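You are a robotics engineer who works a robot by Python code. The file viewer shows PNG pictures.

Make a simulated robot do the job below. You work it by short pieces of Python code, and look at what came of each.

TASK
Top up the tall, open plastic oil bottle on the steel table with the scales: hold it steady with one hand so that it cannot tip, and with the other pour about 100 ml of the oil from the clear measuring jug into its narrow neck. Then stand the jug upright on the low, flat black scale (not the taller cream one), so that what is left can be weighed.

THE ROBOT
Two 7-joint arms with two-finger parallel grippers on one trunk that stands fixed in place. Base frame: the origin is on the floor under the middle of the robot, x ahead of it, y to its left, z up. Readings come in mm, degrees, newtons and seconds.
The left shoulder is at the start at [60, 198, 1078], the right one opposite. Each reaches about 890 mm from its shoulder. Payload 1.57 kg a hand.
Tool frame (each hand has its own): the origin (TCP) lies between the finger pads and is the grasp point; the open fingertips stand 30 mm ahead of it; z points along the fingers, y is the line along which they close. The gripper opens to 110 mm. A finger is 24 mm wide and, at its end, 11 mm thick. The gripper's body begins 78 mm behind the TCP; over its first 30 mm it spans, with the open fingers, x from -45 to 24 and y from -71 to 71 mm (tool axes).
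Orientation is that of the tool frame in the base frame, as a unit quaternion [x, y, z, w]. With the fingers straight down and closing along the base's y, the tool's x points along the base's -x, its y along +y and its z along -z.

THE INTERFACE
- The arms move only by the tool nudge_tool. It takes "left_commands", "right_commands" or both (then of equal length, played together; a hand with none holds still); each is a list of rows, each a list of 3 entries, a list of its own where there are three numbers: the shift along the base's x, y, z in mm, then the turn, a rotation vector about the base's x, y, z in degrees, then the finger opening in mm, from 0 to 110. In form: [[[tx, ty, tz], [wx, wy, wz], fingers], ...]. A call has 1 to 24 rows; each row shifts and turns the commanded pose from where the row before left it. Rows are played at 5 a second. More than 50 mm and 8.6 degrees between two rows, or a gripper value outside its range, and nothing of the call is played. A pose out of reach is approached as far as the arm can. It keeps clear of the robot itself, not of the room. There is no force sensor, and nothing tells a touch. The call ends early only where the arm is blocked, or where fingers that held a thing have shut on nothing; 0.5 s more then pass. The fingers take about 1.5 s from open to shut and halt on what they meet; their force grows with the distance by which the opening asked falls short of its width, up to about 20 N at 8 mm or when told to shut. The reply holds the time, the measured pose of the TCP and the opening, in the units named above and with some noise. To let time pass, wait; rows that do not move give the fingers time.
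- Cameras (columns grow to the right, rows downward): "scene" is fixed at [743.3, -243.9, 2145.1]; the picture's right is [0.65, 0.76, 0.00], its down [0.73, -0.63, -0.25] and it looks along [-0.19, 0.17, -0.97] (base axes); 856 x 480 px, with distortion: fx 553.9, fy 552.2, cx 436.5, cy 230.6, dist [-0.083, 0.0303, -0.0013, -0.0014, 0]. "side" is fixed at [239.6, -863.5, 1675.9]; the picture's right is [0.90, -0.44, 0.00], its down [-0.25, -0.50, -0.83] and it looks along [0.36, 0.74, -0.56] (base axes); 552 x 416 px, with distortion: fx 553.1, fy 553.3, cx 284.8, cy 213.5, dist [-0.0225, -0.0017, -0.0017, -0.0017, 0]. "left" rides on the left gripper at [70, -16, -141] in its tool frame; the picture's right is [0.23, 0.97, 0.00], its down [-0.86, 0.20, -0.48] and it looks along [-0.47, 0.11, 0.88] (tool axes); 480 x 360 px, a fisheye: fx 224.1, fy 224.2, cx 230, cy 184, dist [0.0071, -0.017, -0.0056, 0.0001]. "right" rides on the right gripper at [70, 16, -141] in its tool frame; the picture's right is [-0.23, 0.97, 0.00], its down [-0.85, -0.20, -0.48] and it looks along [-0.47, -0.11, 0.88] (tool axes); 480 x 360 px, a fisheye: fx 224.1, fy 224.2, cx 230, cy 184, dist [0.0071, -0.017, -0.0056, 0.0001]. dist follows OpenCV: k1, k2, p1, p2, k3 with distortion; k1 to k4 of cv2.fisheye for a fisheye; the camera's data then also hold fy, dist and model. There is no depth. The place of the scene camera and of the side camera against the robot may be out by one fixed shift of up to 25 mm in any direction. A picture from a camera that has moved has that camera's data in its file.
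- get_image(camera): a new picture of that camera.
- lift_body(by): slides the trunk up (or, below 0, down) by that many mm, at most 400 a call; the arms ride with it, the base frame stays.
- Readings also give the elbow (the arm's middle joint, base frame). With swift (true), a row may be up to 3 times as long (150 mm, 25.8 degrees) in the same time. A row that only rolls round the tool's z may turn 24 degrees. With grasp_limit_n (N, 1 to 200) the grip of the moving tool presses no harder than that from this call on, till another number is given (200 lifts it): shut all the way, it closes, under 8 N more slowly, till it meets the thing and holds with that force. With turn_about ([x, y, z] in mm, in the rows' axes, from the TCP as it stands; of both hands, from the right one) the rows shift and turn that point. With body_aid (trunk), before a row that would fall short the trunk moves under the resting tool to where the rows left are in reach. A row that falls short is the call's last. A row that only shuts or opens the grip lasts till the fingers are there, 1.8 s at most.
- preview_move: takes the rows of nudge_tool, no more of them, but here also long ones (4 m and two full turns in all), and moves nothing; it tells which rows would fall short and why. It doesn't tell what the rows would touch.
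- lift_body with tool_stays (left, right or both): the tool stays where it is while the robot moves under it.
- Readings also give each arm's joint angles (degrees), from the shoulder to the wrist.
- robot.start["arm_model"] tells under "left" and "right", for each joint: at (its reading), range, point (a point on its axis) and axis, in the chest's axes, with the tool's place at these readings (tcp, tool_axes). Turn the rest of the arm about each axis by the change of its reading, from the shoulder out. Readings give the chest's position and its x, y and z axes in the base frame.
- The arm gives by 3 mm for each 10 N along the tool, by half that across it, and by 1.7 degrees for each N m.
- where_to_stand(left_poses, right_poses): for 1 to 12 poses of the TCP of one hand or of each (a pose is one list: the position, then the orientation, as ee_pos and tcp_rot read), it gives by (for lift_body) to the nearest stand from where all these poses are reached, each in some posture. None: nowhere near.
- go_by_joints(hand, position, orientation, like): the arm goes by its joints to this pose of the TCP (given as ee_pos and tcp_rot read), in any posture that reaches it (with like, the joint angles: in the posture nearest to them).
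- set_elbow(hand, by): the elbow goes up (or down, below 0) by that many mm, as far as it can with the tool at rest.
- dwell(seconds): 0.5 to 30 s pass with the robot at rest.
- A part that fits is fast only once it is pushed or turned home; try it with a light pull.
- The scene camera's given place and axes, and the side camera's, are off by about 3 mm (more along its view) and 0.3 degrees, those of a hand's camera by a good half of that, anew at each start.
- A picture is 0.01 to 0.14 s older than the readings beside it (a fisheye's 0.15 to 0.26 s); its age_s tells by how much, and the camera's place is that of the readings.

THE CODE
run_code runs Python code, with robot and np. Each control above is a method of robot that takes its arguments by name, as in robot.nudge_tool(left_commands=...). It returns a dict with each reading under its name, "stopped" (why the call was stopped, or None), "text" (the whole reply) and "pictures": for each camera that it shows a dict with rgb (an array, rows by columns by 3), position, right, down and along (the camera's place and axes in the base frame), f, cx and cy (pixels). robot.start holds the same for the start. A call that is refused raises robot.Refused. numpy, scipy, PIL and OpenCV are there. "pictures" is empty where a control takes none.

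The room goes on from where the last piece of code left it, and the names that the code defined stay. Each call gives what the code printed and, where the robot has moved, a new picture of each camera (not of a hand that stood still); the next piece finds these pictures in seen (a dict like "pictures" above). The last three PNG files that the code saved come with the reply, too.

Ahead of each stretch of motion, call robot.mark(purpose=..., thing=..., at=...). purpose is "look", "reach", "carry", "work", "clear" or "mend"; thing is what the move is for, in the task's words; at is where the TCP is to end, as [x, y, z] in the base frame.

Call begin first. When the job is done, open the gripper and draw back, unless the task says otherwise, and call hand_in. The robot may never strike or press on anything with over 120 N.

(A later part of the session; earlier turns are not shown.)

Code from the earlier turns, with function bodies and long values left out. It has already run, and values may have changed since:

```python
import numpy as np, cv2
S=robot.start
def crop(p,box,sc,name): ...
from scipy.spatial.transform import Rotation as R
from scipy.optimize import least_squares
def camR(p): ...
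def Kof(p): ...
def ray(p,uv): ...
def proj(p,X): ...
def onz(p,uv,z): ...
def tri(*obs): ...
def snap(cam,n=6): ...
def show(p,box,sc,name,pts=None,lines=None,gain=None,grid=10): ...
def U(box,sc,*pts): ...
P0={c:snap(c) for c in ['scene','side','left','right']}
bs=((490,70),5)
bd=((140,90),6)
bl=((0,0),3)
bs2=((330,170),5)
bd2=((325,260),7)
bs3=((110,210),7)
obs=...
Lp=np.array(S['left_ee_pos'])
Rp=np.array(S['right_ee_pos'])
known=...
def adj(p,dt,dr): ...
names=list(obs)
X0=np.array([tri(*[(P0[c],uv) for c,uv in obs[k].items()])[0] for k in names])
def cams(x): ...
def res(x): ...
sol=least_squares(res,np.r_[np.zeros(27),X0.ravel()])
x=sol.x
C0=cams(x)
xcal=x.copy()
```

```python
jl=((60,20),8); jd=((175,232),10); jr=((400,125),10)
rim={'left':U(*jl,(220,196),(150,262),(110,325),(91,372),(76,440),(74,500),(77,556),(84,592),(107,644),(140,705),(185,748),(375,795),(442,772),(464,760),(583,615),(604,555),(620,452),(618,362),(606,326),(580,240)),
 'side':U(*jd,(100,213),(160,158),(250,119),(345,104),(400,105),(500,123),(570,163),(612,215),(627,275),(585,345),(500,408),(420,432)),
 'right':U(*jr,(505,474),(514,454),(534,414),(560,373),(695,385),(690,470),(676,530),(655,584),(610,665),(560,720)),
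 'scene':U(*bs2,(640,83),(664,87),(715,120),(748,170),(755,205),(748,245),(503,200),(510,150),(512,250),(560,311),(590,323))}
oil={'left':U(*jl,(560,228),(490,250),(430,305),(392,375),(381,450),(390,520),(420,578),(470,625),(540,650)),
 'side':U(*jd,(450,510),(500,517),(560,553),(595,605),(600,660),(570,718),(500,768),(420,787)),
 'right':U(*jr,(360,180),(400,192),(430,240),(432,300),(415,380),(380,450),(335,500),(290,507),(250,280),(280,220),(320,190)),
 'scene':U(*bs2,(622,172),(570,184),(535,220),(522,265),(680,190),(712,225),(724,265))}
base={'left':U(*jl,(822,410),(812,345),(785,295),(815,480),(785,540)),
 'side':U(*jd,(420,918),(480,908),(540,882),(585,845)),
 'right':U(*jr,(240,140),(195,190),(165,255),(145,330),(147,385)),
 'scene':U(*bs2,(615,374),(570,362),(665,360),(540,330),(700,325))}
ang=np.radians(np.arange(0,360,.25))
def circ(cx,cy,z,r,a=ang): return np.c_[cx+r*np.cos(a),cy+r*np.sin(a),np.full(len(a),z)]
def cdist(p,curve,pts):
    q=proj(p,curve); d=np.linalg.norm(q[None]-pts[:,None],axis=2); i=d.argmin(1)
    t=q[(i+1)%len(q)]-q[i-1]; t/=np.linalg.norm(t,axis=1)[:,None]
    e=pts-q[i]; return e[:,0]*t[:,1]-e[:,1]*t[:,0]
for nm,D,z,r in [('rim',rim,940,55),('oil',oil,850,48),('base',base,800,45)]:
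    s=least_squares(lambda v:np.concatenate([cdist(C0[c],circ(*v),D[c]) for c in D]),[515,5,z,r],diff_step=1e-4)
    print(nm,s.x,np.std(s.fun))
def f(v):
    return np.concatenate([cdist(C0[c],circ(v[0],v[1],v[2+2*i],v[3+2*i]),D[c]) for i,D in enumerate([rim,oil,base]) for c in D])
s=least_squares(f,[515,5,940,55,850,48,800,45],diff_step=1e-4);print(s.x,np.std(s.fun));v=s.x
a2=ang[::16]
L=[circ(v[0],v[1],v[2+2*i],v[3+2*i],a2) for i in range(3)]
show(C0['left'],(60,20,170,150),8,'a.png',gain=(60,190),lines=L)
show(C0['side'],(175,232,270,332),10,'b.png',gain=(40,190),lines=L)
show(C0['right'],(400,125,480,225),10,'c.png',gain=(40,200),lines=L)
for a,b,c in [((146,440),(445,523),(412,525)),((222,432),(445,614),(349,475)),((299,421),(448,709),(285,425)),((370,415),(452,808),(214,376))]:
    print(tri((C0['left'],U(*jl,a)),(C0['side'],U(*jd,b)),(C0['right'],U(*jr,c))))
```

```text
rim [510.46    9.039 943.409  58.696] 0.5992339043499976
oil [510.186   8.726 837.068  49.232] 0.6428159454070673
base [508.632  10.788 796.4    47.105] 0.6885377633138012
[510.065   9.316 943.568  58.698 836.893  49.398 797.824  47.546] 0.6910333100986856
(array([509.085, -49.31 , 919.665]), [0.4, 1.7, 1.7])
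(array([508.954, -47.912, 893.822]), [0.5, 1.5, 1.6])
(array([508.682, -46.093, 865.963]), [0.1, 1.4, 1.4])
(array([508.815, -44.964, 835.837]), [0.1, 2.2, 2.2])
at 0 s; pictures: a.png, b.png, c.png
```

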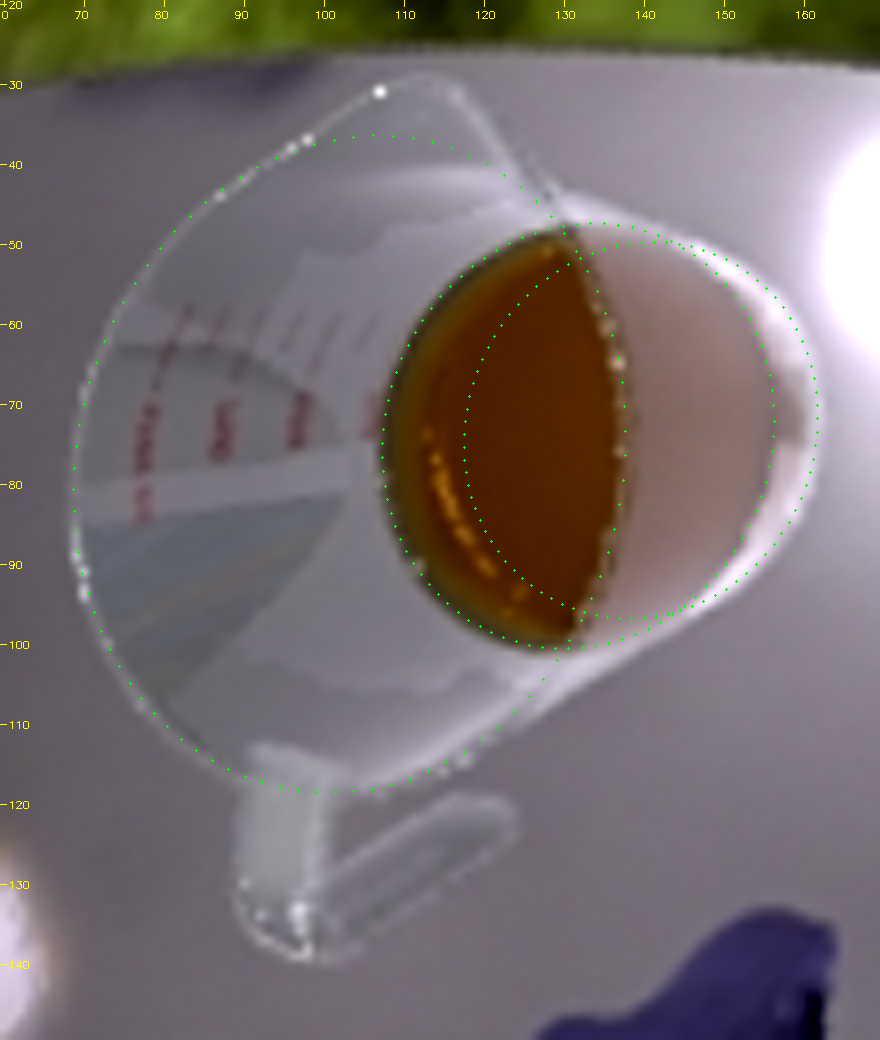

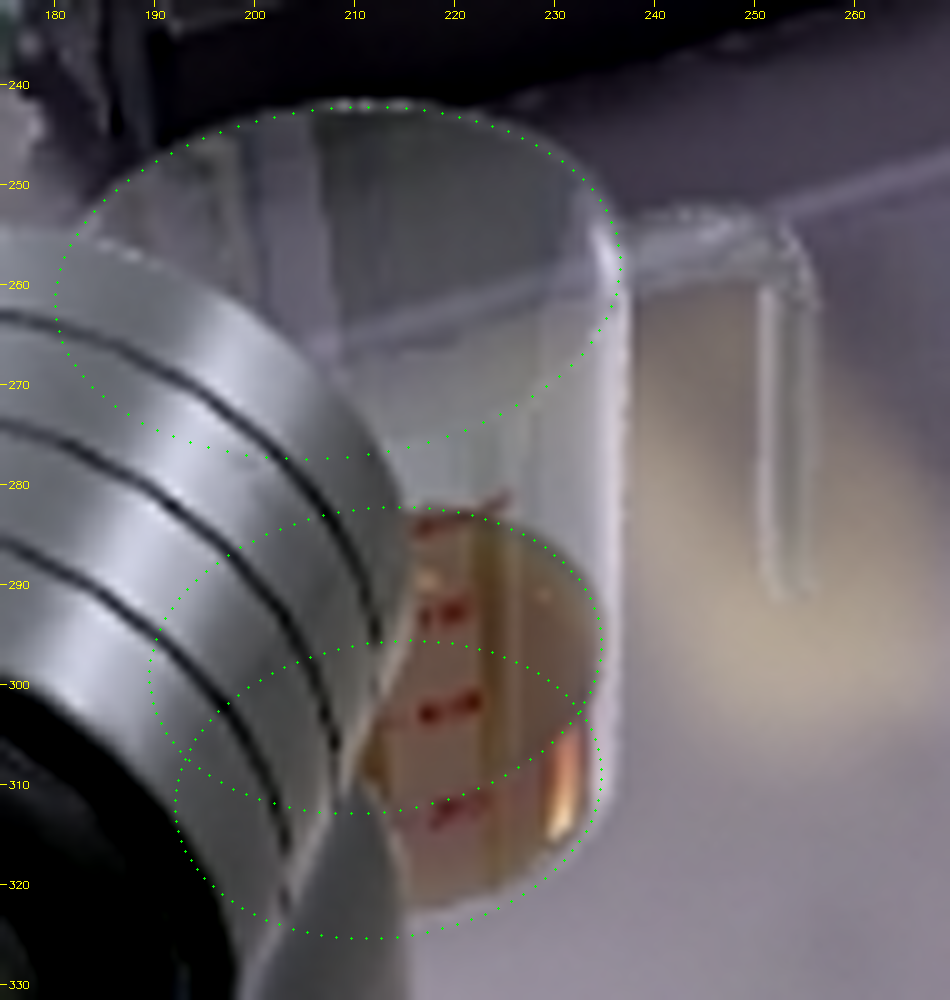

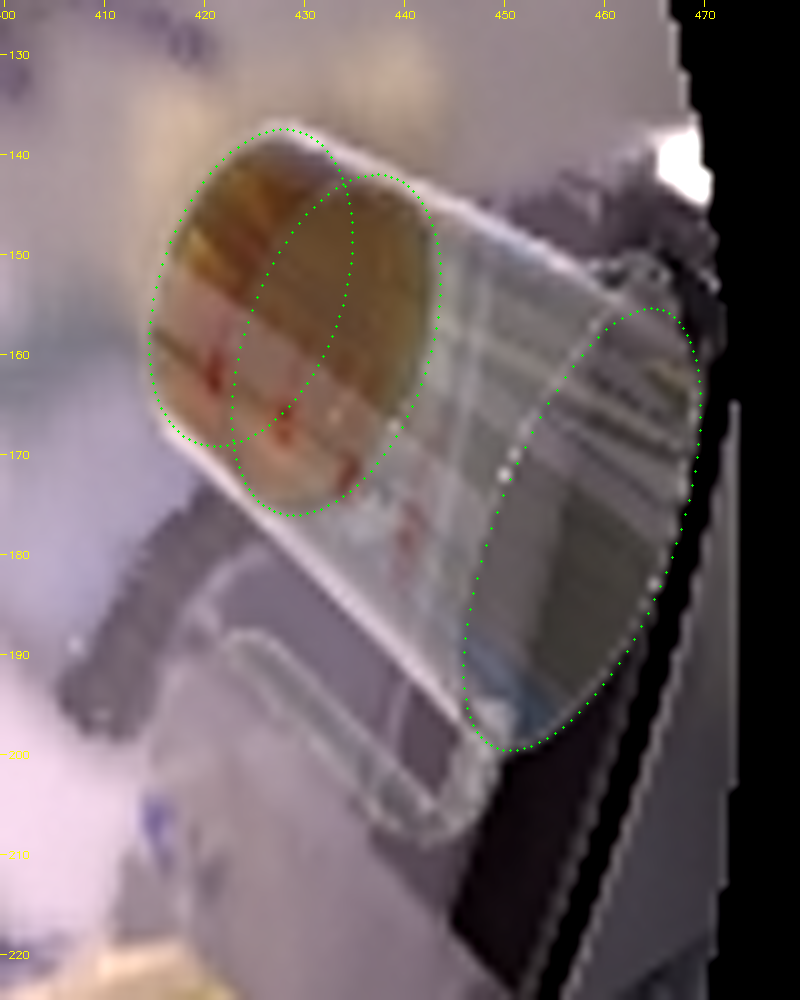

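```python
show(P0['scene'],(376,362,436,422),15,'a.png')
show(P0['scene'],(250,0,856,480),2,'b.png',grid=50)
show(P0['side'],(0,0,552,416),2,'c.png',grid=50)
```

```text
at 0 s; pictures: a.png, b.png, c.png
```

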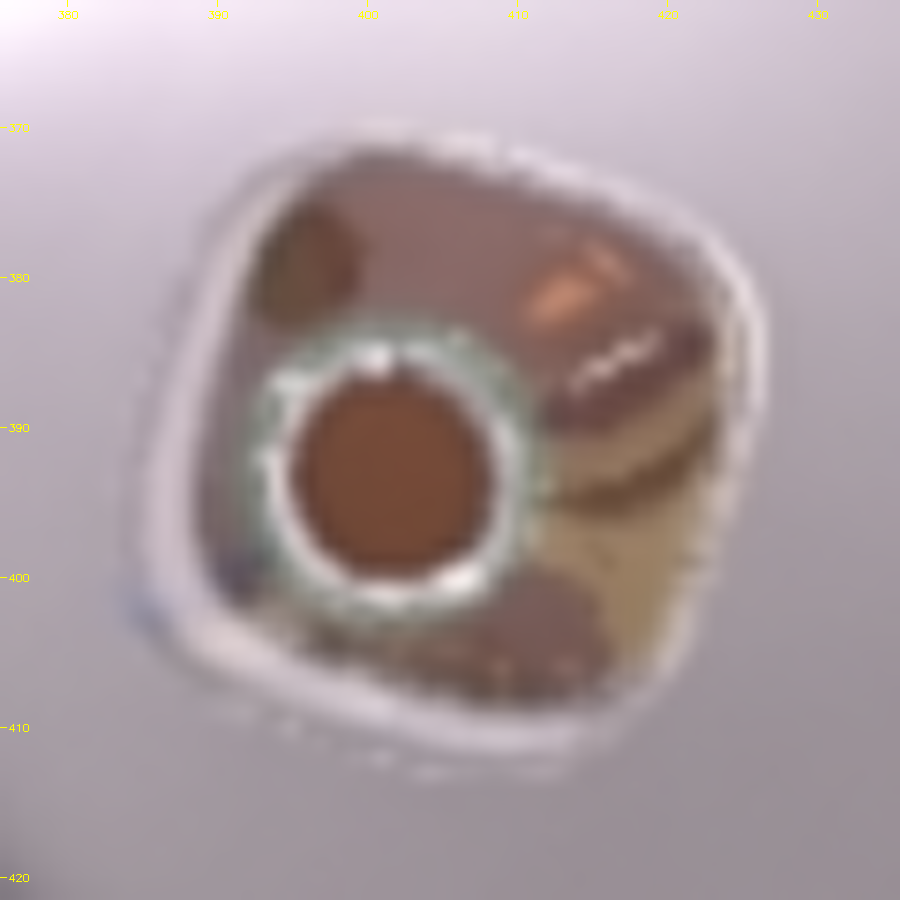

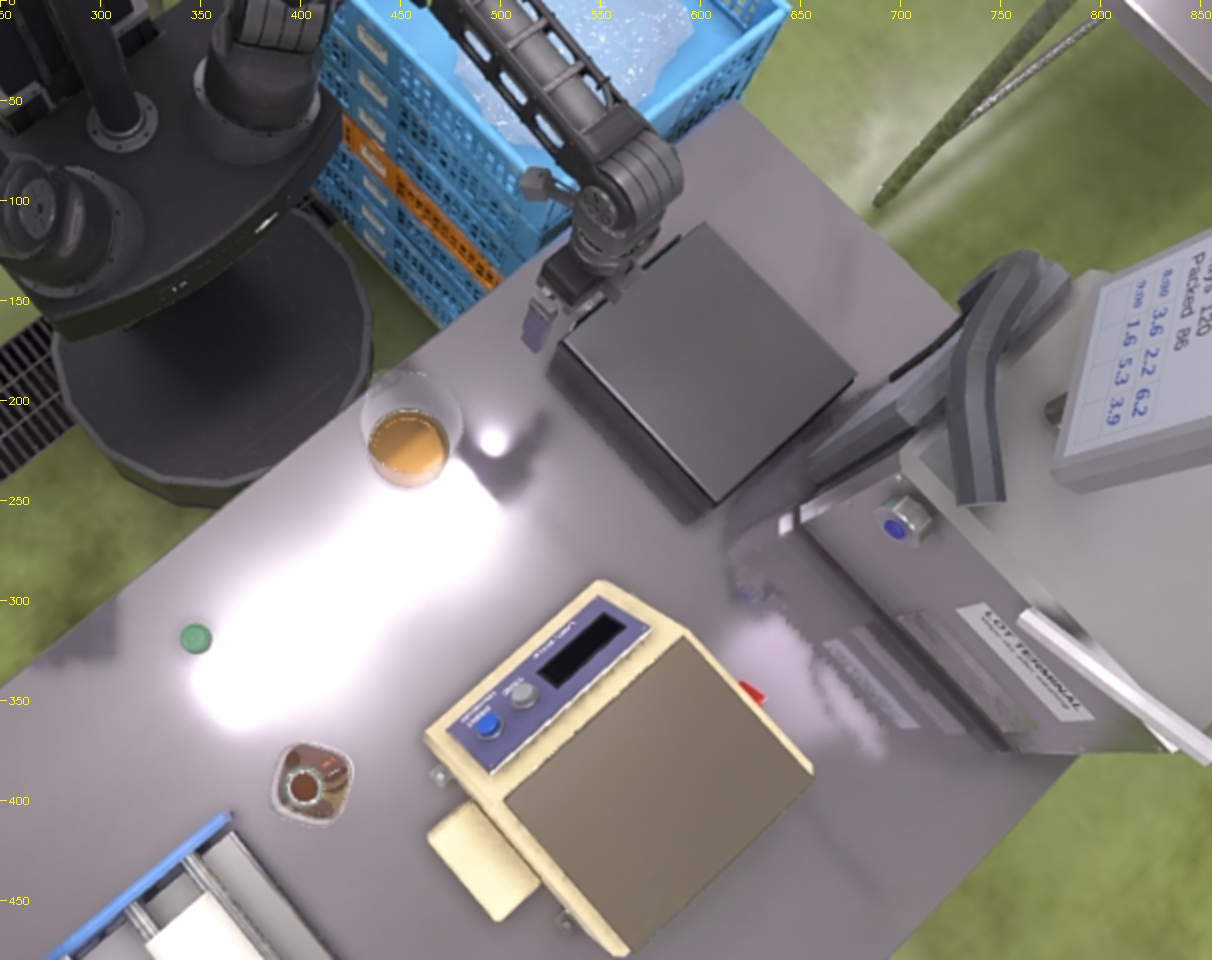

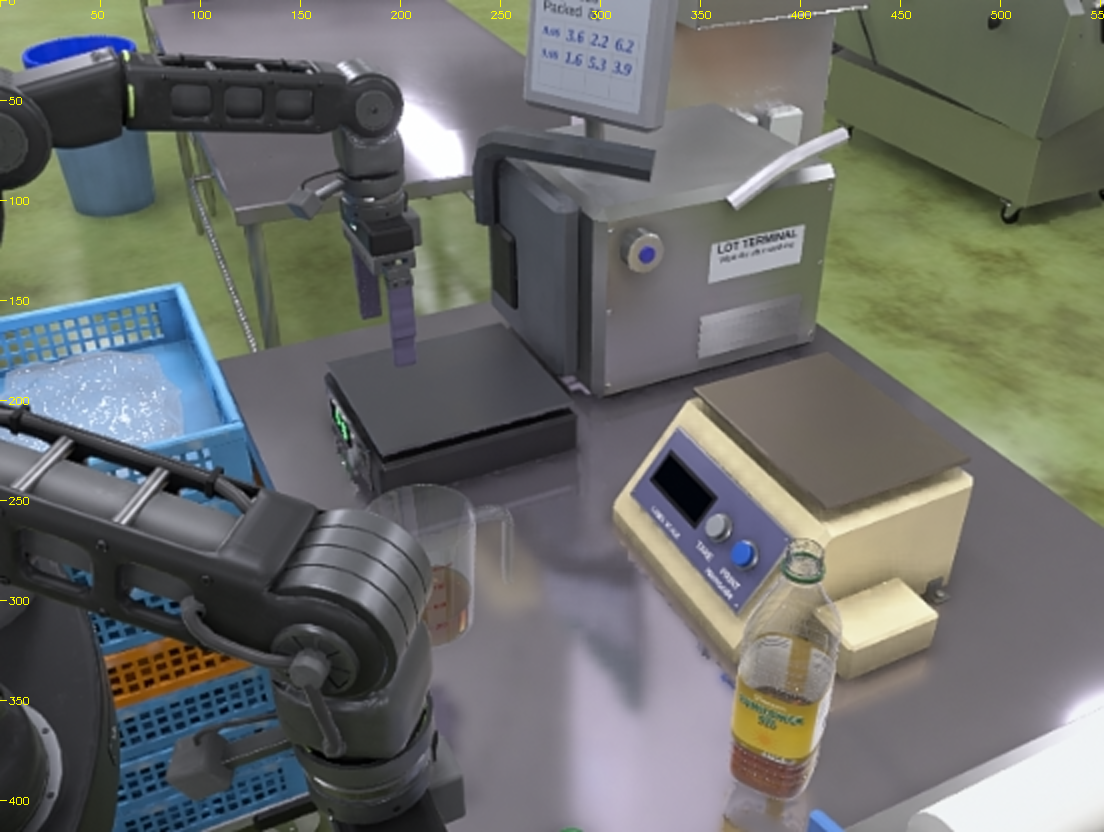

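```python
s2=((250,0),2); d2=((0,0),2)
for nm,a,b in [('cream top near-left',(684,637),(694,388)),('cream top near-right',(504,800),(824,506)),('cream far-left',(814,772),(828,353)),
  ('cream front left',(600,580),(613,503)),('wrapper blue end',(228,815),(815,813)),('table corner',(738,100),(219,359)),('crate far corner',(790,5),(180,285)),
  ('bracket end',(982,503),(654,160)),('bracket bend',(1025,262),(490,138)),('terminal foot',(800,522),(603,394)),('knob',(893,529),(647,254)),('roll',(175,917),(925,820))]:
    print(nm,tri((C0['scene'],U(*s2,a)),(C0['side'],U(*d2,b))))
for z in (820,850,880): print('crate near corner',onz(C0['side'],U(*d2,(243,423)),z),onz(C0['left'],U(*bl,(1060,175)),z))
print('table edge',onz(C0['scene'],U(*s2,(0,686),(440,330),(738,100)),800))
# bottle
bb=((376,362),15)
print('mouth inner',onz(C0['scene'],U(*bb,(292,475),(497,478),(395,372),(393,580)),1072))
def sq(cx,cy,z,h,yaw,n=4.,a=ang):
    r=h/(np.abs(np.cos(a))**n+np.abs(np.sin(a))**n)**(1/n); b=a+np.radians(yaw)
    return np.c_[cx+r*np.cos(b),cy+r*np.sin(b),np.full(len(a),z)]
o=U(*bb,(400,118),(500,135),(600,170),(700,222),(760,290),(768,380),(740,520),(700,640),(640,730),(560,772),(430,772),(290,728),(190,675),(125,590),(122,480),(160,320),(210,210),(290,145))
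s=least_squares(lambda v:cdist(C0['scene'],sq(v[0],v[1],960,v[2],v[3],v[4]),o),[740,-329,40,32,4],diff_step=1e-4);print(s.x,np.std(s.fun));vb=s.x
L=[sq(740,-329,z,vb[2]-1,vb[3],vb[4],a2) for z in (805,865,940,985)]+[circ(739.7,-329,1072,16,a2[::2]),circ(739.7,-329,1055,18,a2[::2])]
show(C0['side'],(325,260,435,416),7,'b.png',lines=L)
show(C0['left'],(0,110,80,210),10,'c.png',lines=L)
```

```text
cream top near-left (array([881.405,  65.775, 971.201]), [0.5, 0.5])
cream top near-right (array([ 880.264, -189.493,  972.064]), [0.2, 0.2])
cream far-left (array([1075.995,   68.966,  968.737]), [4.3, 4.3])
cream front left (array([781.652,  77.172, 824.018]), [0.4, 0.4])
wrapper blue end (array([ 706.858, -427.658,  863.566]), [2.0, 2.0])
table corner (array([420.68 , 697.591, 796.705]), [1.8, 1.8])
crate far corner (array([391.46 , 788.726, 891.516]), [2.3, 2.3])
bracket end (array([ 957.876,  312.078, 1158.933]), [0.0, 0.0])
bracket bend (array([ 827.258,  551.929, 1132.957]), [1.0, 1.0])
terminal foot (array([892.141, 315.554, 818.648]), [0.2, 0.2])
knob (array([ 938.642,  287.728, 1040.872]), [0.3, 0.3])
roll (array([ 746.945, -517.384,  935.752]), [7.6, 7.6])
crate near corner [408.926 466.011 820.   ] [376.674 397.927 820.   ]
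crate near corner [403.398 418.615 850.   ] [384.281 382.026 850.   ]
crate near corner [397.871 371.218 880.   ] [391.889 366.126 880.   ]
table edge [[ 410.162 -550.897  800.   ]
 [ 411.114  149.967  800.   ]
 [ 423.16   694.104  800.   ]]
mouth inner [[ 731.443 -338.097 1072.   ]
 [ 748.203 -318.979 1072.   ]
 [ 730.112 -320.372 1072.   ]
 [ 749.314 -336.677 1072.   ]]
[ 739.426 -328.44    42.06    32.834    2.961] 0.20345631684636428
at 0 s; pictures: b.png, c.png
```

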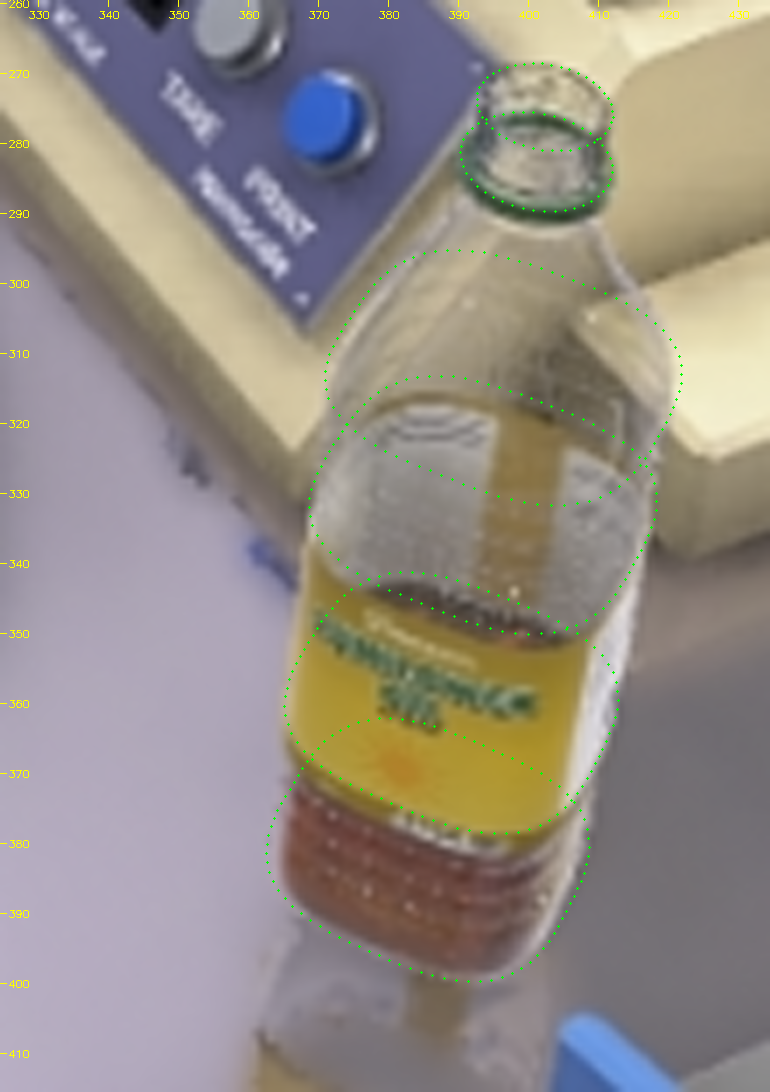

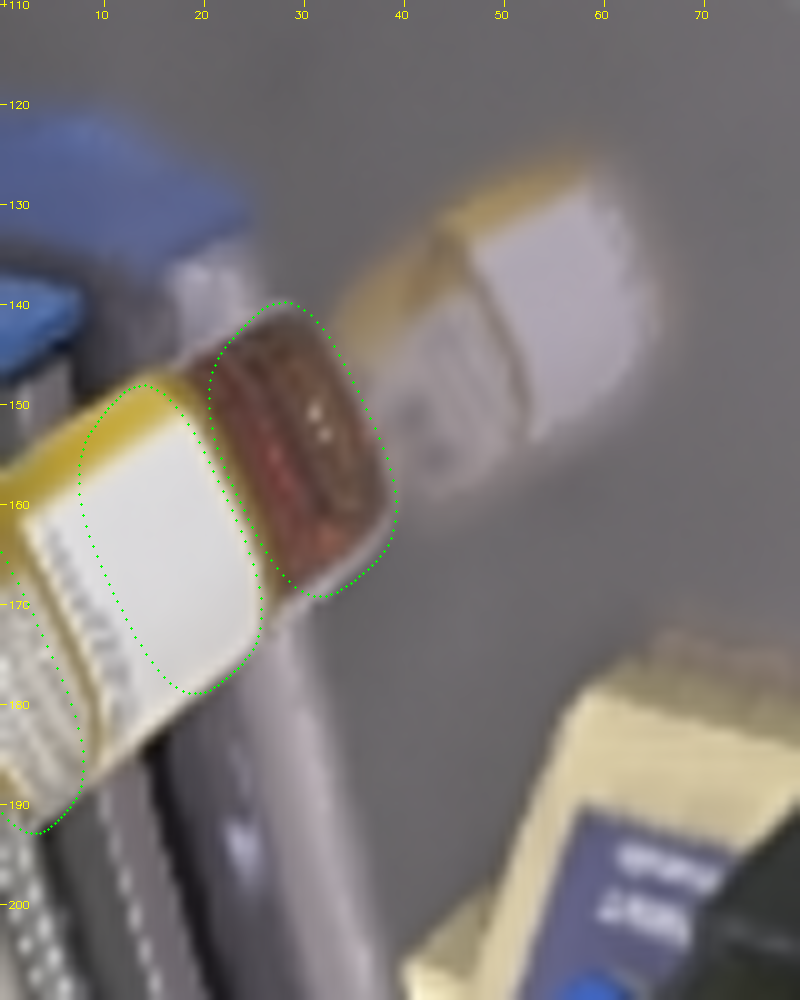

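```python
J0=np.array([510.1,9.3,800.]); BM=np.array([739.6,-328.8,1072.3])
for nm,a,b,c in [('bar top',(325,925),(787,295),(398,806)),('bar end',(488,815),(787,590),(240,648)),('root',(290,765),(628,250),(490,712))]:
    X,e=tri((C0['left'],U(*jl,a)),(C0['side'],U(*jd,b)),(C0['right'],U(*jr,c))); d=X-J0
    print(nm,X,e,np.hypot(*d[:2]),np.degrees(np.arctan2(d[1],d[0])))
q=onz(C0['left'],U(*jl,(240,830),(332,835)),932);print('handle width',q,np.linalg.norm(q[0]-q[1]))
q=onz(C0['left'],U(*jl,(220,196),(291,148),(308,140),(345,115),(380,92),(405,78),(430,76),(455,90),(480,115),(510,155),(548,190)),943.5)-J0
print(np.c_[np.hypot(q[:,0],q[:,1]),np.degrees(np.arctan2(q[:,1],q[:,0]))%360])
AM=S['arm_model']; CH=np.array(S['chest position']); CA=np.array(S['chest axes']).T
def fk(h,q,dz=0):
    m=AM[h];Rr=np.eye(3);t=np.zeros(3);pts=[]
    for i in range(7):
        p=np.array(m['point'][i]);Ri=R.from_rotvec(np.array(m['axis'][i])*np.radians(q[i]-m['at'][i])).as_matrix()
        pts.append(Rr@p+t); t=t+Rr@(p-Ri@p);Rr=Rr@Ri
    o=CH+[0,0,dz]
    return CA@(Rr@np.array(m['tcp'])+t)+o, CA@Rr@np.array(m['tool_axes']).T, np.array(pts)@CA.T+o
def ik(h,p,M,q0,dz=0,w=.02):
    rg=np.array(AM[h]['range'])
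    def f(q):
        a,b,_=fk(h,q,dz); return np.r_[a-p,np.degrees(R.from_matrix(b@M.T).as_rotvec())*4,(q-q0)*w]
    s=least_squares(f,np.clip(q0,rg[:,0]+1.1,rg[:,1]-1.1),bounds=(rg[:,0]+1,rg[:,1]-1)); return s.x,np.linalg.norm(s.fun[:6])
def side_R(az,pitch):
    a,p=np.radians([az,pitch]); z=np.array([np.cos(a)*np.cos(p),np.sin(a)*np.cos(p),-np.sin(p)])
    x=np.array([np.cos(a)*np.sin(p),np.sin(a)*np.sin(p),np.cos(p)]); return np.c_[x,np.cross(z,x),z]
def Rz(a): return R.from_euler('z',a,degrees=True).as_matrix()
def Ry(a): return R.from_euler('y',a,degrees=True).as_matrix()
def quat(M): return list(R.from_matrix(M).as_quat())
# jug frame: x toward spout, z up, origin base centre
def vol(tilt,c,n=120,r0=46.6,r1=57.6,zb=2.,H=143.5):
    # volume under the plane  -x sin t + z cos t = c
    t=np.radians(tilt); z=zb+(np.arange(n*4)+.5)*(H-zb)/(n*4); r=r0+(r1-r0)*z/H
    x0=np.clip((z*np.cos(t)-c)/max(np.sin(t),1e-6)/r,-1,1)
    return np.sum(r*r*(np.arccos(x0)-x0*np.sqrt(1-x0*x0)))*(H-zb)/(n*4)/1000
print([round(vol(0,c)) for c in (35.8,36.9,66,93.8,119.7)])
for t in range(60,84,2):
    tt=np.radians(t); print(t,[round(vol(t,-x*np.sin(tt)+z*np.cos(tt))) for x,z in [(57.6,143.5),(70,143.5),(55.5,115)]])
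```

```text
bar top [606.844  -3.38  910.186] [0.2, 2.6, 2.6] 97.57153820840968 -7.467333172708514
bar end [603.603  -4.518 829.868] [0.3, 1.1, 1.0] 94.51862981987469 -8.406262490218134
root [568.726   0.661 931.406] [1.2, 4.3, 3.7] 59.25856976993907 -8.382363631254863
handle width [[581.803 -11.363 932.   ]
 [580.083  10.418 932.   ]] 21.84914163571723
[[ 57.77  212.845]
 [ 59.435 196.783]
 [ 59.862 193.287]
 [ 62.998 186.244]
 [ 66.645 180.427]
 [ 69.194 176.655]
 [ 69.914 172.584]
 [ 68.308 167.641]
 [ 65.556 161.722]
 [ 61.93  153.232]
 [ 61.352 143.724]]
[246, 253, 487, 729, 974]
60 [371, 237, 219]
62 [328, 198, 193]
64 [288, 163, 168]
66 [249, 130, 144]
68 [212, 100, 122]
70 [177, 73, 102]
72 [144, 50, 83]
74 [114, 30, 65]
76 [86, 15, 49]
78 [61, 5, 34]
80 [39, 0, 22]
82 [20, 0, 11]
at 0 s; pictures: none, as the robot has not moved
```

```python
LIP=np.array([70,0,143.5]); SAZ=171.8
def grasp(p,az,h,off):
    M=side_R(az,p); t=J0+[0,0,h]-off*M[:,2]; Jm=Rz(SAZ)
    return t,M,Jm.T@(t-J0),Jm.T@M
def tool_from_lip(lip,azs,tilt,gt,gM):
    Jm=Rz(azs)@Ry(tilt); return lip+Jm@(gt-LIP),Jm@gM
def rows_of(poses,op):
    out=[]
    for i in range(1,len(poses)):
        o=op[i-1] if hasattr(op,'__len__') else op
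        out.append([[float(a) for a in poses[i][0]-poses[i-1][0]],[float(a) for a in np.degrees(R.from_matrix(poses[i][1]@poses[i-1][1].T).as_rotvec())],float(o)])
    return out
def pose(r,h): return np.array(r[h+'_ee_pos'],float),R.from_quat(r[h+'_tcp_rot']).as_matrix()
t,M,gt,gM=grasp(25,267,38,12)
qL=np.array(S['left_joint angles'])
pre=t-70*np.array([M[0,2],M[1,2],0])/np.hypot(M[0,2],M[1,2])+[0,0,25]
q,e=ik('left',t,M,qL);print('grasp',t,q,e,fk('left',q)[2][[3,5]])
for azs in (205,215,225,235,245,255,265):
    for tilt in (55,65):
        lip=BM+[0,0,8]-4*Rz(azs)[:,0]
        a,b=tool_from_lip(lip,azs,tilt,gt,gM); q2,e=ik('left',a,b,q); w=a-243*b[:,2]
        r=robot.where_to_stand(left_poses=[list(a)+quat(b)])
        print(azs,tilt,a.round(),round(np.linalg.norm(w-[60,198,1078])),q2.round(),round(e,1),r['text'][:100])
ps=[pose(S,'left'),(pre,M),(t,M),(t+[0,0,100],M)]+[tool_from_lip(BM+[0,0,8],240,tl,gt,gM) for tl in (52,58,65)]
print(robot.preview_move(left_commands=rows_of(ps,110))['text'])
```

```text
grasp [510.669  20.161 843.071] [ -6.88   55.275 -21.995  96.494  69.072  70.459  30.035] 0.007828685540112231 [[ 332.006  230.562 1223.81 ]
 [ 522.241  240.086  945.784]]
205 55 [ 849. -266. 1079.] 683 [-29.  90. -22.  13.  71.  14.  56.] 34.2 by: None
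205 65 [ 848. -267. 1100.] 679 [-29.  89. -15.  13.  75.  11.  36.] 30.5 by: None
215 55 [ 836. -248. 1079.] 658 [-25.  91.  36.  13. 109. -10. -38.] 10.0 by: None
215 65 [ 835. -249. 1100.] 655 [-27.  90.  23.  13. 101.  -6. -26.] 7.2 by: None
225 55 [ 821. -232. 1079.] 640 [-37.  82. -16.  31.  87. -11.  39.] 0.1 by: None
225 65 [ 820. -233. 1100.] 638 [-39.  81. -22.  32.  72. -12.  50.] 0.0 by: None
235 55 [ 803. -219. 1079.] 630 [-43.  79. -21.  39.  86. -23.  48.] 0.0 by: None
235 65 [ 802. -221. 1100.] 631 [-45.  79. -24.  39.  82. -25.  46.] 0.0 by: None
245 55 [ 783. -210. 1079.] 631 [-46.  80. -19.  39.  91. -36.  45.] 0.0 by: None
245 65 [ 782. -212. 1100.] 633 [-47.  81. -21.  37.  89. -39.  39.] 0.0 by: None
255 55 [ 762. -204. 1079.] 640 [-46.  85. -15.  30.  95. -51.  39.] 0.1 by: None
255 65 [ 761. -206. 1100.] 644 [-46.  87. -14.  24.  92. -53.  30.] 0.1 by: None
265 55 [ 740. -202. 1079.] 659 [-46.  94.  -7.  13.  93. -64.  32.] 8.4 by: None
265 65 [ 740. -204. 1100.] 664 [-47.  94.  -9.  13.  90. -65.  25.] 12.1 by: None
left hand would fall short: row 1 (row 1: joint 6 at its end (1 is at the shoulder); short by 239.0 mm and 103.0 degrees; another posture of the arm reaches the last pose; with body_aid the robot looks for a place from which the rows are in reach)
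at 0 s; pictures: scene, side
```

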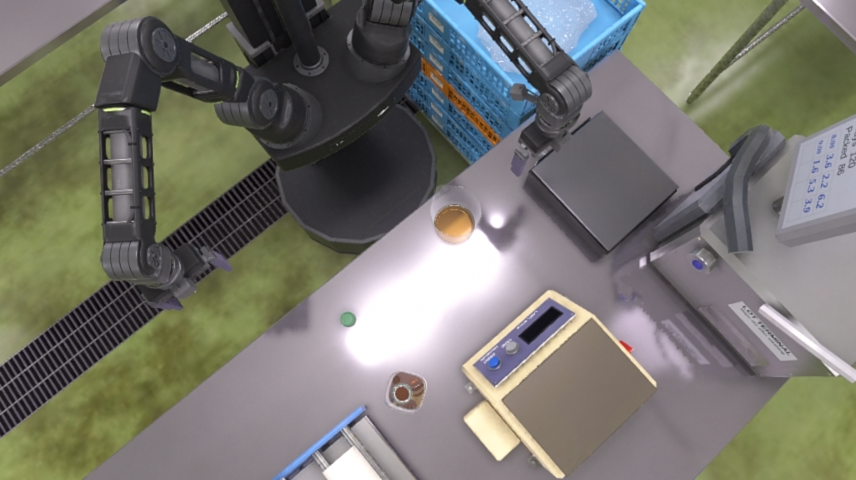

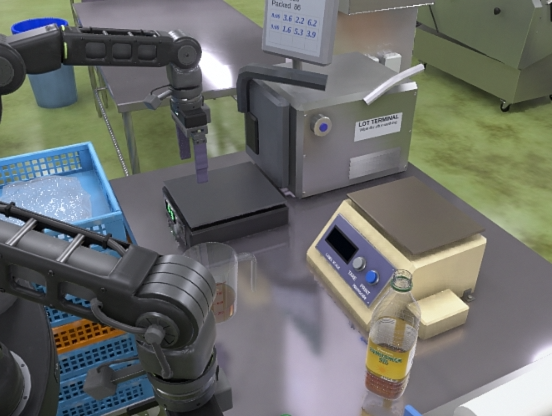

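```python
SL=np.array([60,198,1078.]);SR=np.array([60,-198,1078.])
u=(SL-BM);u[2]=0;u/=np.linalg.norm(u)
def jpath(h,q0,q1,n,p0=None,p1=None,dz=0):
    ps=[fk(h,q0+(q1-q0)*s,dz)[:2] for s in np.linspace(0,1,n+1)]
    return ps
for d in (0,10,20,30,40):
  for azs in (230,240,250):
    lip=BM+d*u+[0,0,8]-4*Rz(azs)[:,0]
    a,b=tool_from_lip(lip,azs,62,gt,gM); w=a-243*b[:,2]
    r=robot.where_to_stand(left_poses=[list(a)+quat(b)])
    print(d,azs,round(np.linalg.norm(w-SL)),round(np.linalg.norm(a-SL)),r['text'][:100])
qp,e=ik('left',pre,M,qL);print(qp,e)
ps0=jpath('left',qL,qp,8); ps0[0]=pose(S,'left')
print(np.array([p[0] for p in ps0]))
for d in (0,20,40):
  for azs in (235,245):
    ps=ps0+[(t,M),(t+[0,0,100],M)]+[tool_from_lip(BM+d*u+[0,0,8]-4*Rz(azs)[:,0],azs,tl,gt,gM) for tl in (52,58,65)]
    print(d,azs,robot.preview_move(left_commands=rows_of(ps,110))['text'])
```

```text
0 230 633 863 by: None
0 240 630 841 by: None
0 250 636 820 by: None
10 230 624 853 by: None
10 240 620 831 by: None
10 250 627 810 by: None
20 230 614 843 by: 0.0
20 240 610 822 by: 0.0
20 250 617 800 by: None
30 230 604 834 by: 0.0
30 240 600 812 by: 0.0
30 250 607 790 by: 0.0
40 230 594 824 by: 0.0
40 240 590 802 by: 0.0
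40 250 597 780 by: 0.0
[ -3.158  51.577 -26.699  94.23   63.783  78.166  31.523] 0.006769051678871536
[[ 548.9    196.9   1085.5  ]
 [ 538.505  178.325 1045.487]
 [ 528.867  159.141 1009.304]
 [ 520.073  141.042  977.643]
 [ 513.16   124.579  950.238]
 [ 508.909  110.457  926.505]
 [ 507.752   99.477  905.602]
 [ 509.704   92.442  886.499]
 [ 514.331   90.066  868.073]]
0 235 every row is in reach
0 245 every row is in reach
20 235 every row is in reach
20 245 every row is in reach
40 235 every row is in reach
40 245 every row is in reach
at 0 s; pictures: scene, side
```

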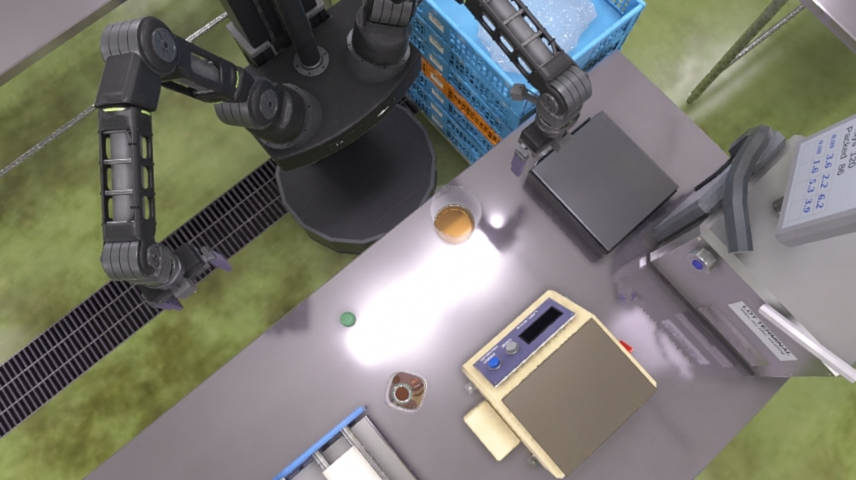

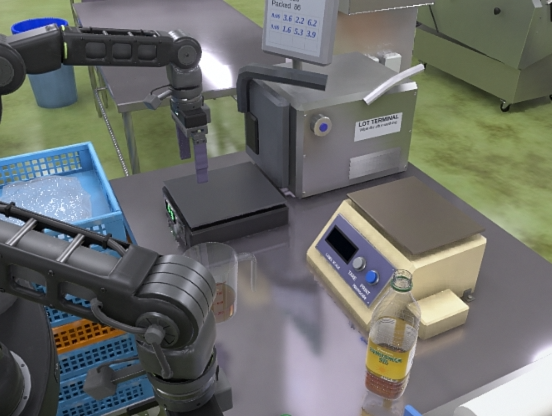

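```python
for d in (-5,-10,-14):
  for azs in (235,242):
    ps=ps0+[(t,M),(t+[0,0,100],M)]+[tool_from_lip(BM+d*u+[0,0,8]-4*Rz(azs)[:,0],azs,tl,gt,gM) for tl in (52,58,65,72)]
    print(d,azs,robot.preview_move(left_commands=rows_of(ps,110))['text'])
qR=np.array(S['right_joint angles'])
MR=side_R(33,0); tR=np.array([BM[0],BM[1],958])-14*MR[:,2]; preR=tR-88*MR[:,2]
for nm,Mx in (('top',MR),('below',MR@Rz(180))):
  for seed in ([50,-10,10,80,-100,50,-60],[50,-10,10,80,40,-50,100],[50,-10,10,80,40,-50,-160],[50,-10,10,80,-40,-50,0],[50,-10,10,80,100,50,0],[30,-50,10,80,100,50,-120]):
    q,e=ik('right',preR,Mx,np.array(seed,float)); print(nm,q.round(),round(e,1),fk('right',q)[2][3].round())
```

```text
-5 235 every row is in reach
-5 242 every row is in reach
-10 235 every row is in reach
-10 242 every row is in reach
-14 235 every row is in reach
-14 242 every row is in reach
top [  69.   53.   41.   87. -112.  -49. -144.] 0.0 [ 177. -477. 1151.]
top [77. 61. 56. 87. 51. 41. 43.] 0.0 [ 151. -494. 1111.]
top [  30.   46.  -16.   87.  -78.  -77. -147.] 0.0 [ 269. -386. 1210.]
top [  40.   45.   -2.   87.  -86.  -71. -148.] 0.0 [ 246. -412. 1205.]
top [47. 45.  9. 87. 89. 66. 32.] 0.0 [ 230. -430. 1198.]
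top [  31.   46.  -15.   87.  -79.  -77. -147.] 0.0 [ 267. -389. 1210.]
below [ 86.  96.  95.  87. -32.  35. -82.] 0.0 [ 116. -475.  949.]
below [ 27.  47. -20.  87. -76. -79.  34.] 0.0 [ 276. -378. 1211.]
below [  70.   54.   43.   87.   66.   48. -143.] 0.0 [ 174. -479. 1147.]
below [ 42.  45.   1.  87. -87. -69.  32.] 0.0 [ 242. -417. 1203.]
below [  48.   45.   10.   87.   88.   65. -148.] 0.0 [ 228. -431. 1197.]
below [  43.   45.    3.   87.   92.   69. -148.] 0.0 [ 240. -420. 1202.]
at 0 s; pictures: scene, side
```

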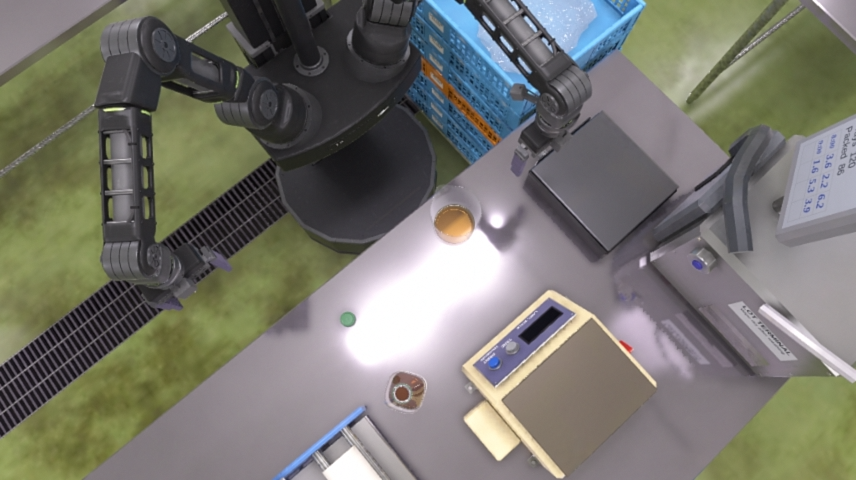

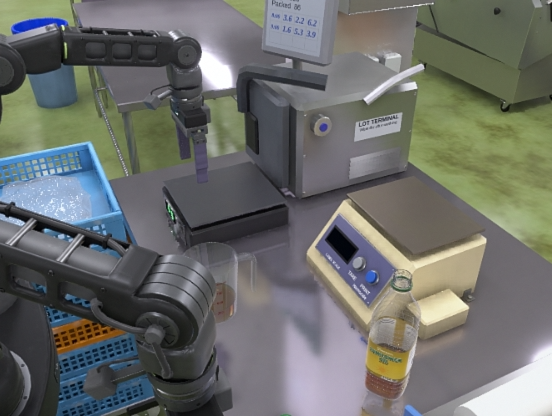

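```python
from scipy.spatial.transform import Slerp
def resample(ps,vmax=35,wmax=7.5,n=None,ramp=.25):
    P=np.array([p[0] for p in ps]);Q=R.from_matrix([p[1] for p in ps])
    c=np.maximum(np.linalg.norm(np.diff(P,axis=0),axis=1)/vmax,np.degrees((Q[1:]*Q[:-1].inv()).magnitude())/wmax)+1e-9
    s=np.r_[0,np.cumsum(c)]
    if n is None: n=max(2,int(np.ceil(s[-1]/(1-ramp))))
    tt=(np.arange(1000)+.5)/1000; v=np.sin(np.pi/2*np.clip(np.minimum(tt,1-tt)/ramp,0,1))**2
    f=np.r_[0,np.cumsum(v)];f/=f[-1]; ss=np.clip(np.interp(np.linspace(0,1,n+1),np.linspace(0,1,1001),f)*s[-1],0,s[-1])
    Ms=Slerp(s,Q)(ss).as_matrix()
    return [(np.array([np.interp(a,s,P[:,k]) for k in range(3)]),m) for a,m in zip(ss,Ms)]
def fixends(ps,a,b):
    n=len(ps)-1; da=a[0]-ps[0][0]; db=b[0]-ps[-1][0]
    ra=R.from_matrix(a[1]@ps[0][1].T).as_rotvec(); rb=R.from_matrix(b[1]@ps[-1][1].T).as_rotvec()
    return [(p+da*(1-i/n)+db*i/n,R.from_rotvec(ra*(1-i/n)+rb*i/n).as_matrix()@m) for i,(p,m) in enumerate(ps)]
CMD={h:pose(S,h) for h in('left','right')}
q1,e=ik('right',preR,MR,np.array([58,48,25,87,75,56,35.]));print(q1,e)
pR=resample(fixends(jpath('right',qR,q1,40),CMD['right'],(preR,MR)),vmax=42,wmax=8.2,ramp=.15)
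print(len(pR)-1,np.array([p[0] for p in pR]).round())
print(robot.preview_move(right_commands=rows_of(pR[::2]+[pR[-1],(tR,MR)],110))['text'])
```

```text
[59.709 48.241 26.685 86.777 78.342 56.924 33.26 ] 0.000875127985505374
24 [[ 322. -501. 1084.]
 [ 323. -500. 1083.]
 [ 333. -494. 1076.]
 [ 352. -481. 1064.]
 [ 375. -464. 1050.]
 [ 397. -449. 1039.]
 [ 418. -433. 1029.]
 [ 439. -419. 1022.]
 [ 458. -407. 1016.]
 [ 476. -395. 1011.]
 [ 494. -385. 1007.]
 [ 511. -377. 1004.]
 [ 528. -371. 1002.]
 [ 543. -366.  999.]
 [ 558. -362.  997.]
 [ 572. -361.  995.]
 [ 586. -360.  992.]
 [ 599. -361.  989.]
 [ 611. -364.  985.]
 [ 623. -367.  980.]
 [ 633. -372.  974.]
 [ 643. -377.  968.]
 [ 650. -382.  962.]
 [ 654. -384.  959.]
 [ 654. -384.  958.]]
every row is in reach
at 0 s; pictures: scene, side
```

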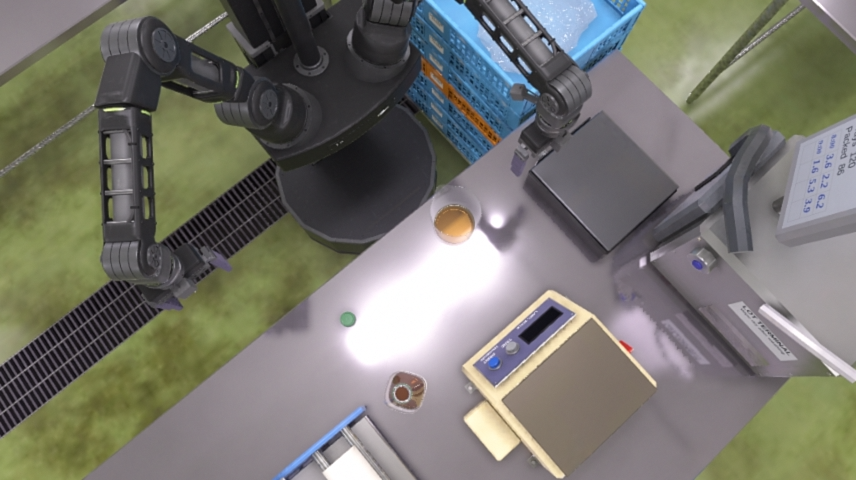

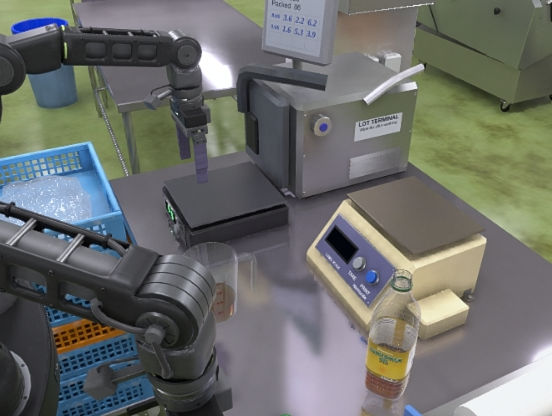

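```python
def play(h,ps,op,**kw):
    rows=rows_of(ps,op); r=None
    for i in range(0,len(rows),24):
        r=robot.nudge_tool(**{h+'_commands':rows[i:i+24]},**kw)
        if r['stopped']: print('STOPPED',r['stopped']); CMD[h]=pose(r,h); print(r['text']); return r
    CMD[h]=ps[-1]; a,b=pose(r,h)
    print('t',r['clock'],h,a,'err',a-ps[-1][0],np.degrees(R.from_matrix(b@ps[-1][1].T).as_rotvec()),'open',r[h+'_opening'],'q',r[h+'_joint angles'],'elbow',r[h+'_elbow'],'chest',r['chest position'])
    return r
def look(c,n=6):
    p=snap(c,n); x=xcal
    if c=='scene': return adj(p,x[:3]+x[3:6],x[6:9])
    if c=='side': return adj(p,x[:3]+x[9:12],x[12:15])
    return p
dense=fixends(jpath('right',qR,q1,40),CMD['right'],(preR,MR))
dense=[(CMD['right'][0]+(preR-CMD['right'][0])*i/40,m) for i,(p,m) in enumerate(dense)]
pR=resample(dense,vmax=42,wmax=8.2,ramp=.15)
pv=robot.preview_move(right_commands=rows_of(pR,110))['text'];print(len(pR)-1,pv)
if 'every row' in pv:
    robot.mark(purpose='reach',thing='oil bottle',at=[float(a) for a in tR])
    r=play('right',pR,110)
    print(r['text'])
    C1={c:look(c) for c in ('scene','side','right')}
    L=[sq(BM[0],BM[1],z,40.5,33,3,a2) for z in (860,935,980)]+[circ(BM[0],BM[1],1072,16,a2[::2])]
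    show(C1['right'],(100,0,380,260),4,'a.png',lines=L)
    show(C1['side'],(165,232,270,332),10,'b.png',gain=(40,190))
```

```text
24 every row is in reach
t 5.8 right [ 653.7 -383.1  960.2] err [-0.356  1.253  2.2  ] [-0.147  0.21  -0.23 ] open 110.0 q [55.8, 45.9, 20.9, 87.9, 82.4, 59.6, 32.4] elbow [208.7, -446.9, 1188.4] chest [2.8, -0.5, 1079.1]
clock: 5.8
left_ee_pos: [548.9, 196.7, 1085.3]
left_tcp_rot: [0.0, 1.0, 0.002, -0.001]
left_opening: 110.0
left_joint angles: [-38.1, 28.9, -41.0, 77.2, -1.6, 80.5, 1.1]
left_elbow: [210.9, 204.0, 1349.2]
right_ee_pos: [653.7, -383.1, 960.2]
right_tcp_rot: [0.68, 0.2, 0.677, -0.199]
right_opening: 110.0
right_joint angles: [55.8, 45.9, 20.9, 87.9, 82.4, 59.6, 32.4]
right_elbow: [208.7, -446.9, 1188.4]
right joints allow a turn about the tool's z of: [140.0, -280.0]
trunk travel left (down, up): [-526.0, 64.0]
chest position: [2.8, -0.5, 1079.1]
chest axes: [[1.0, 0.0, -0.0019], [0.0, 1.0, 0.0009], [0.0019, -0.0009, 1.0]]
at 6 s; pictures: scene, right, side, a.png, b.png
```

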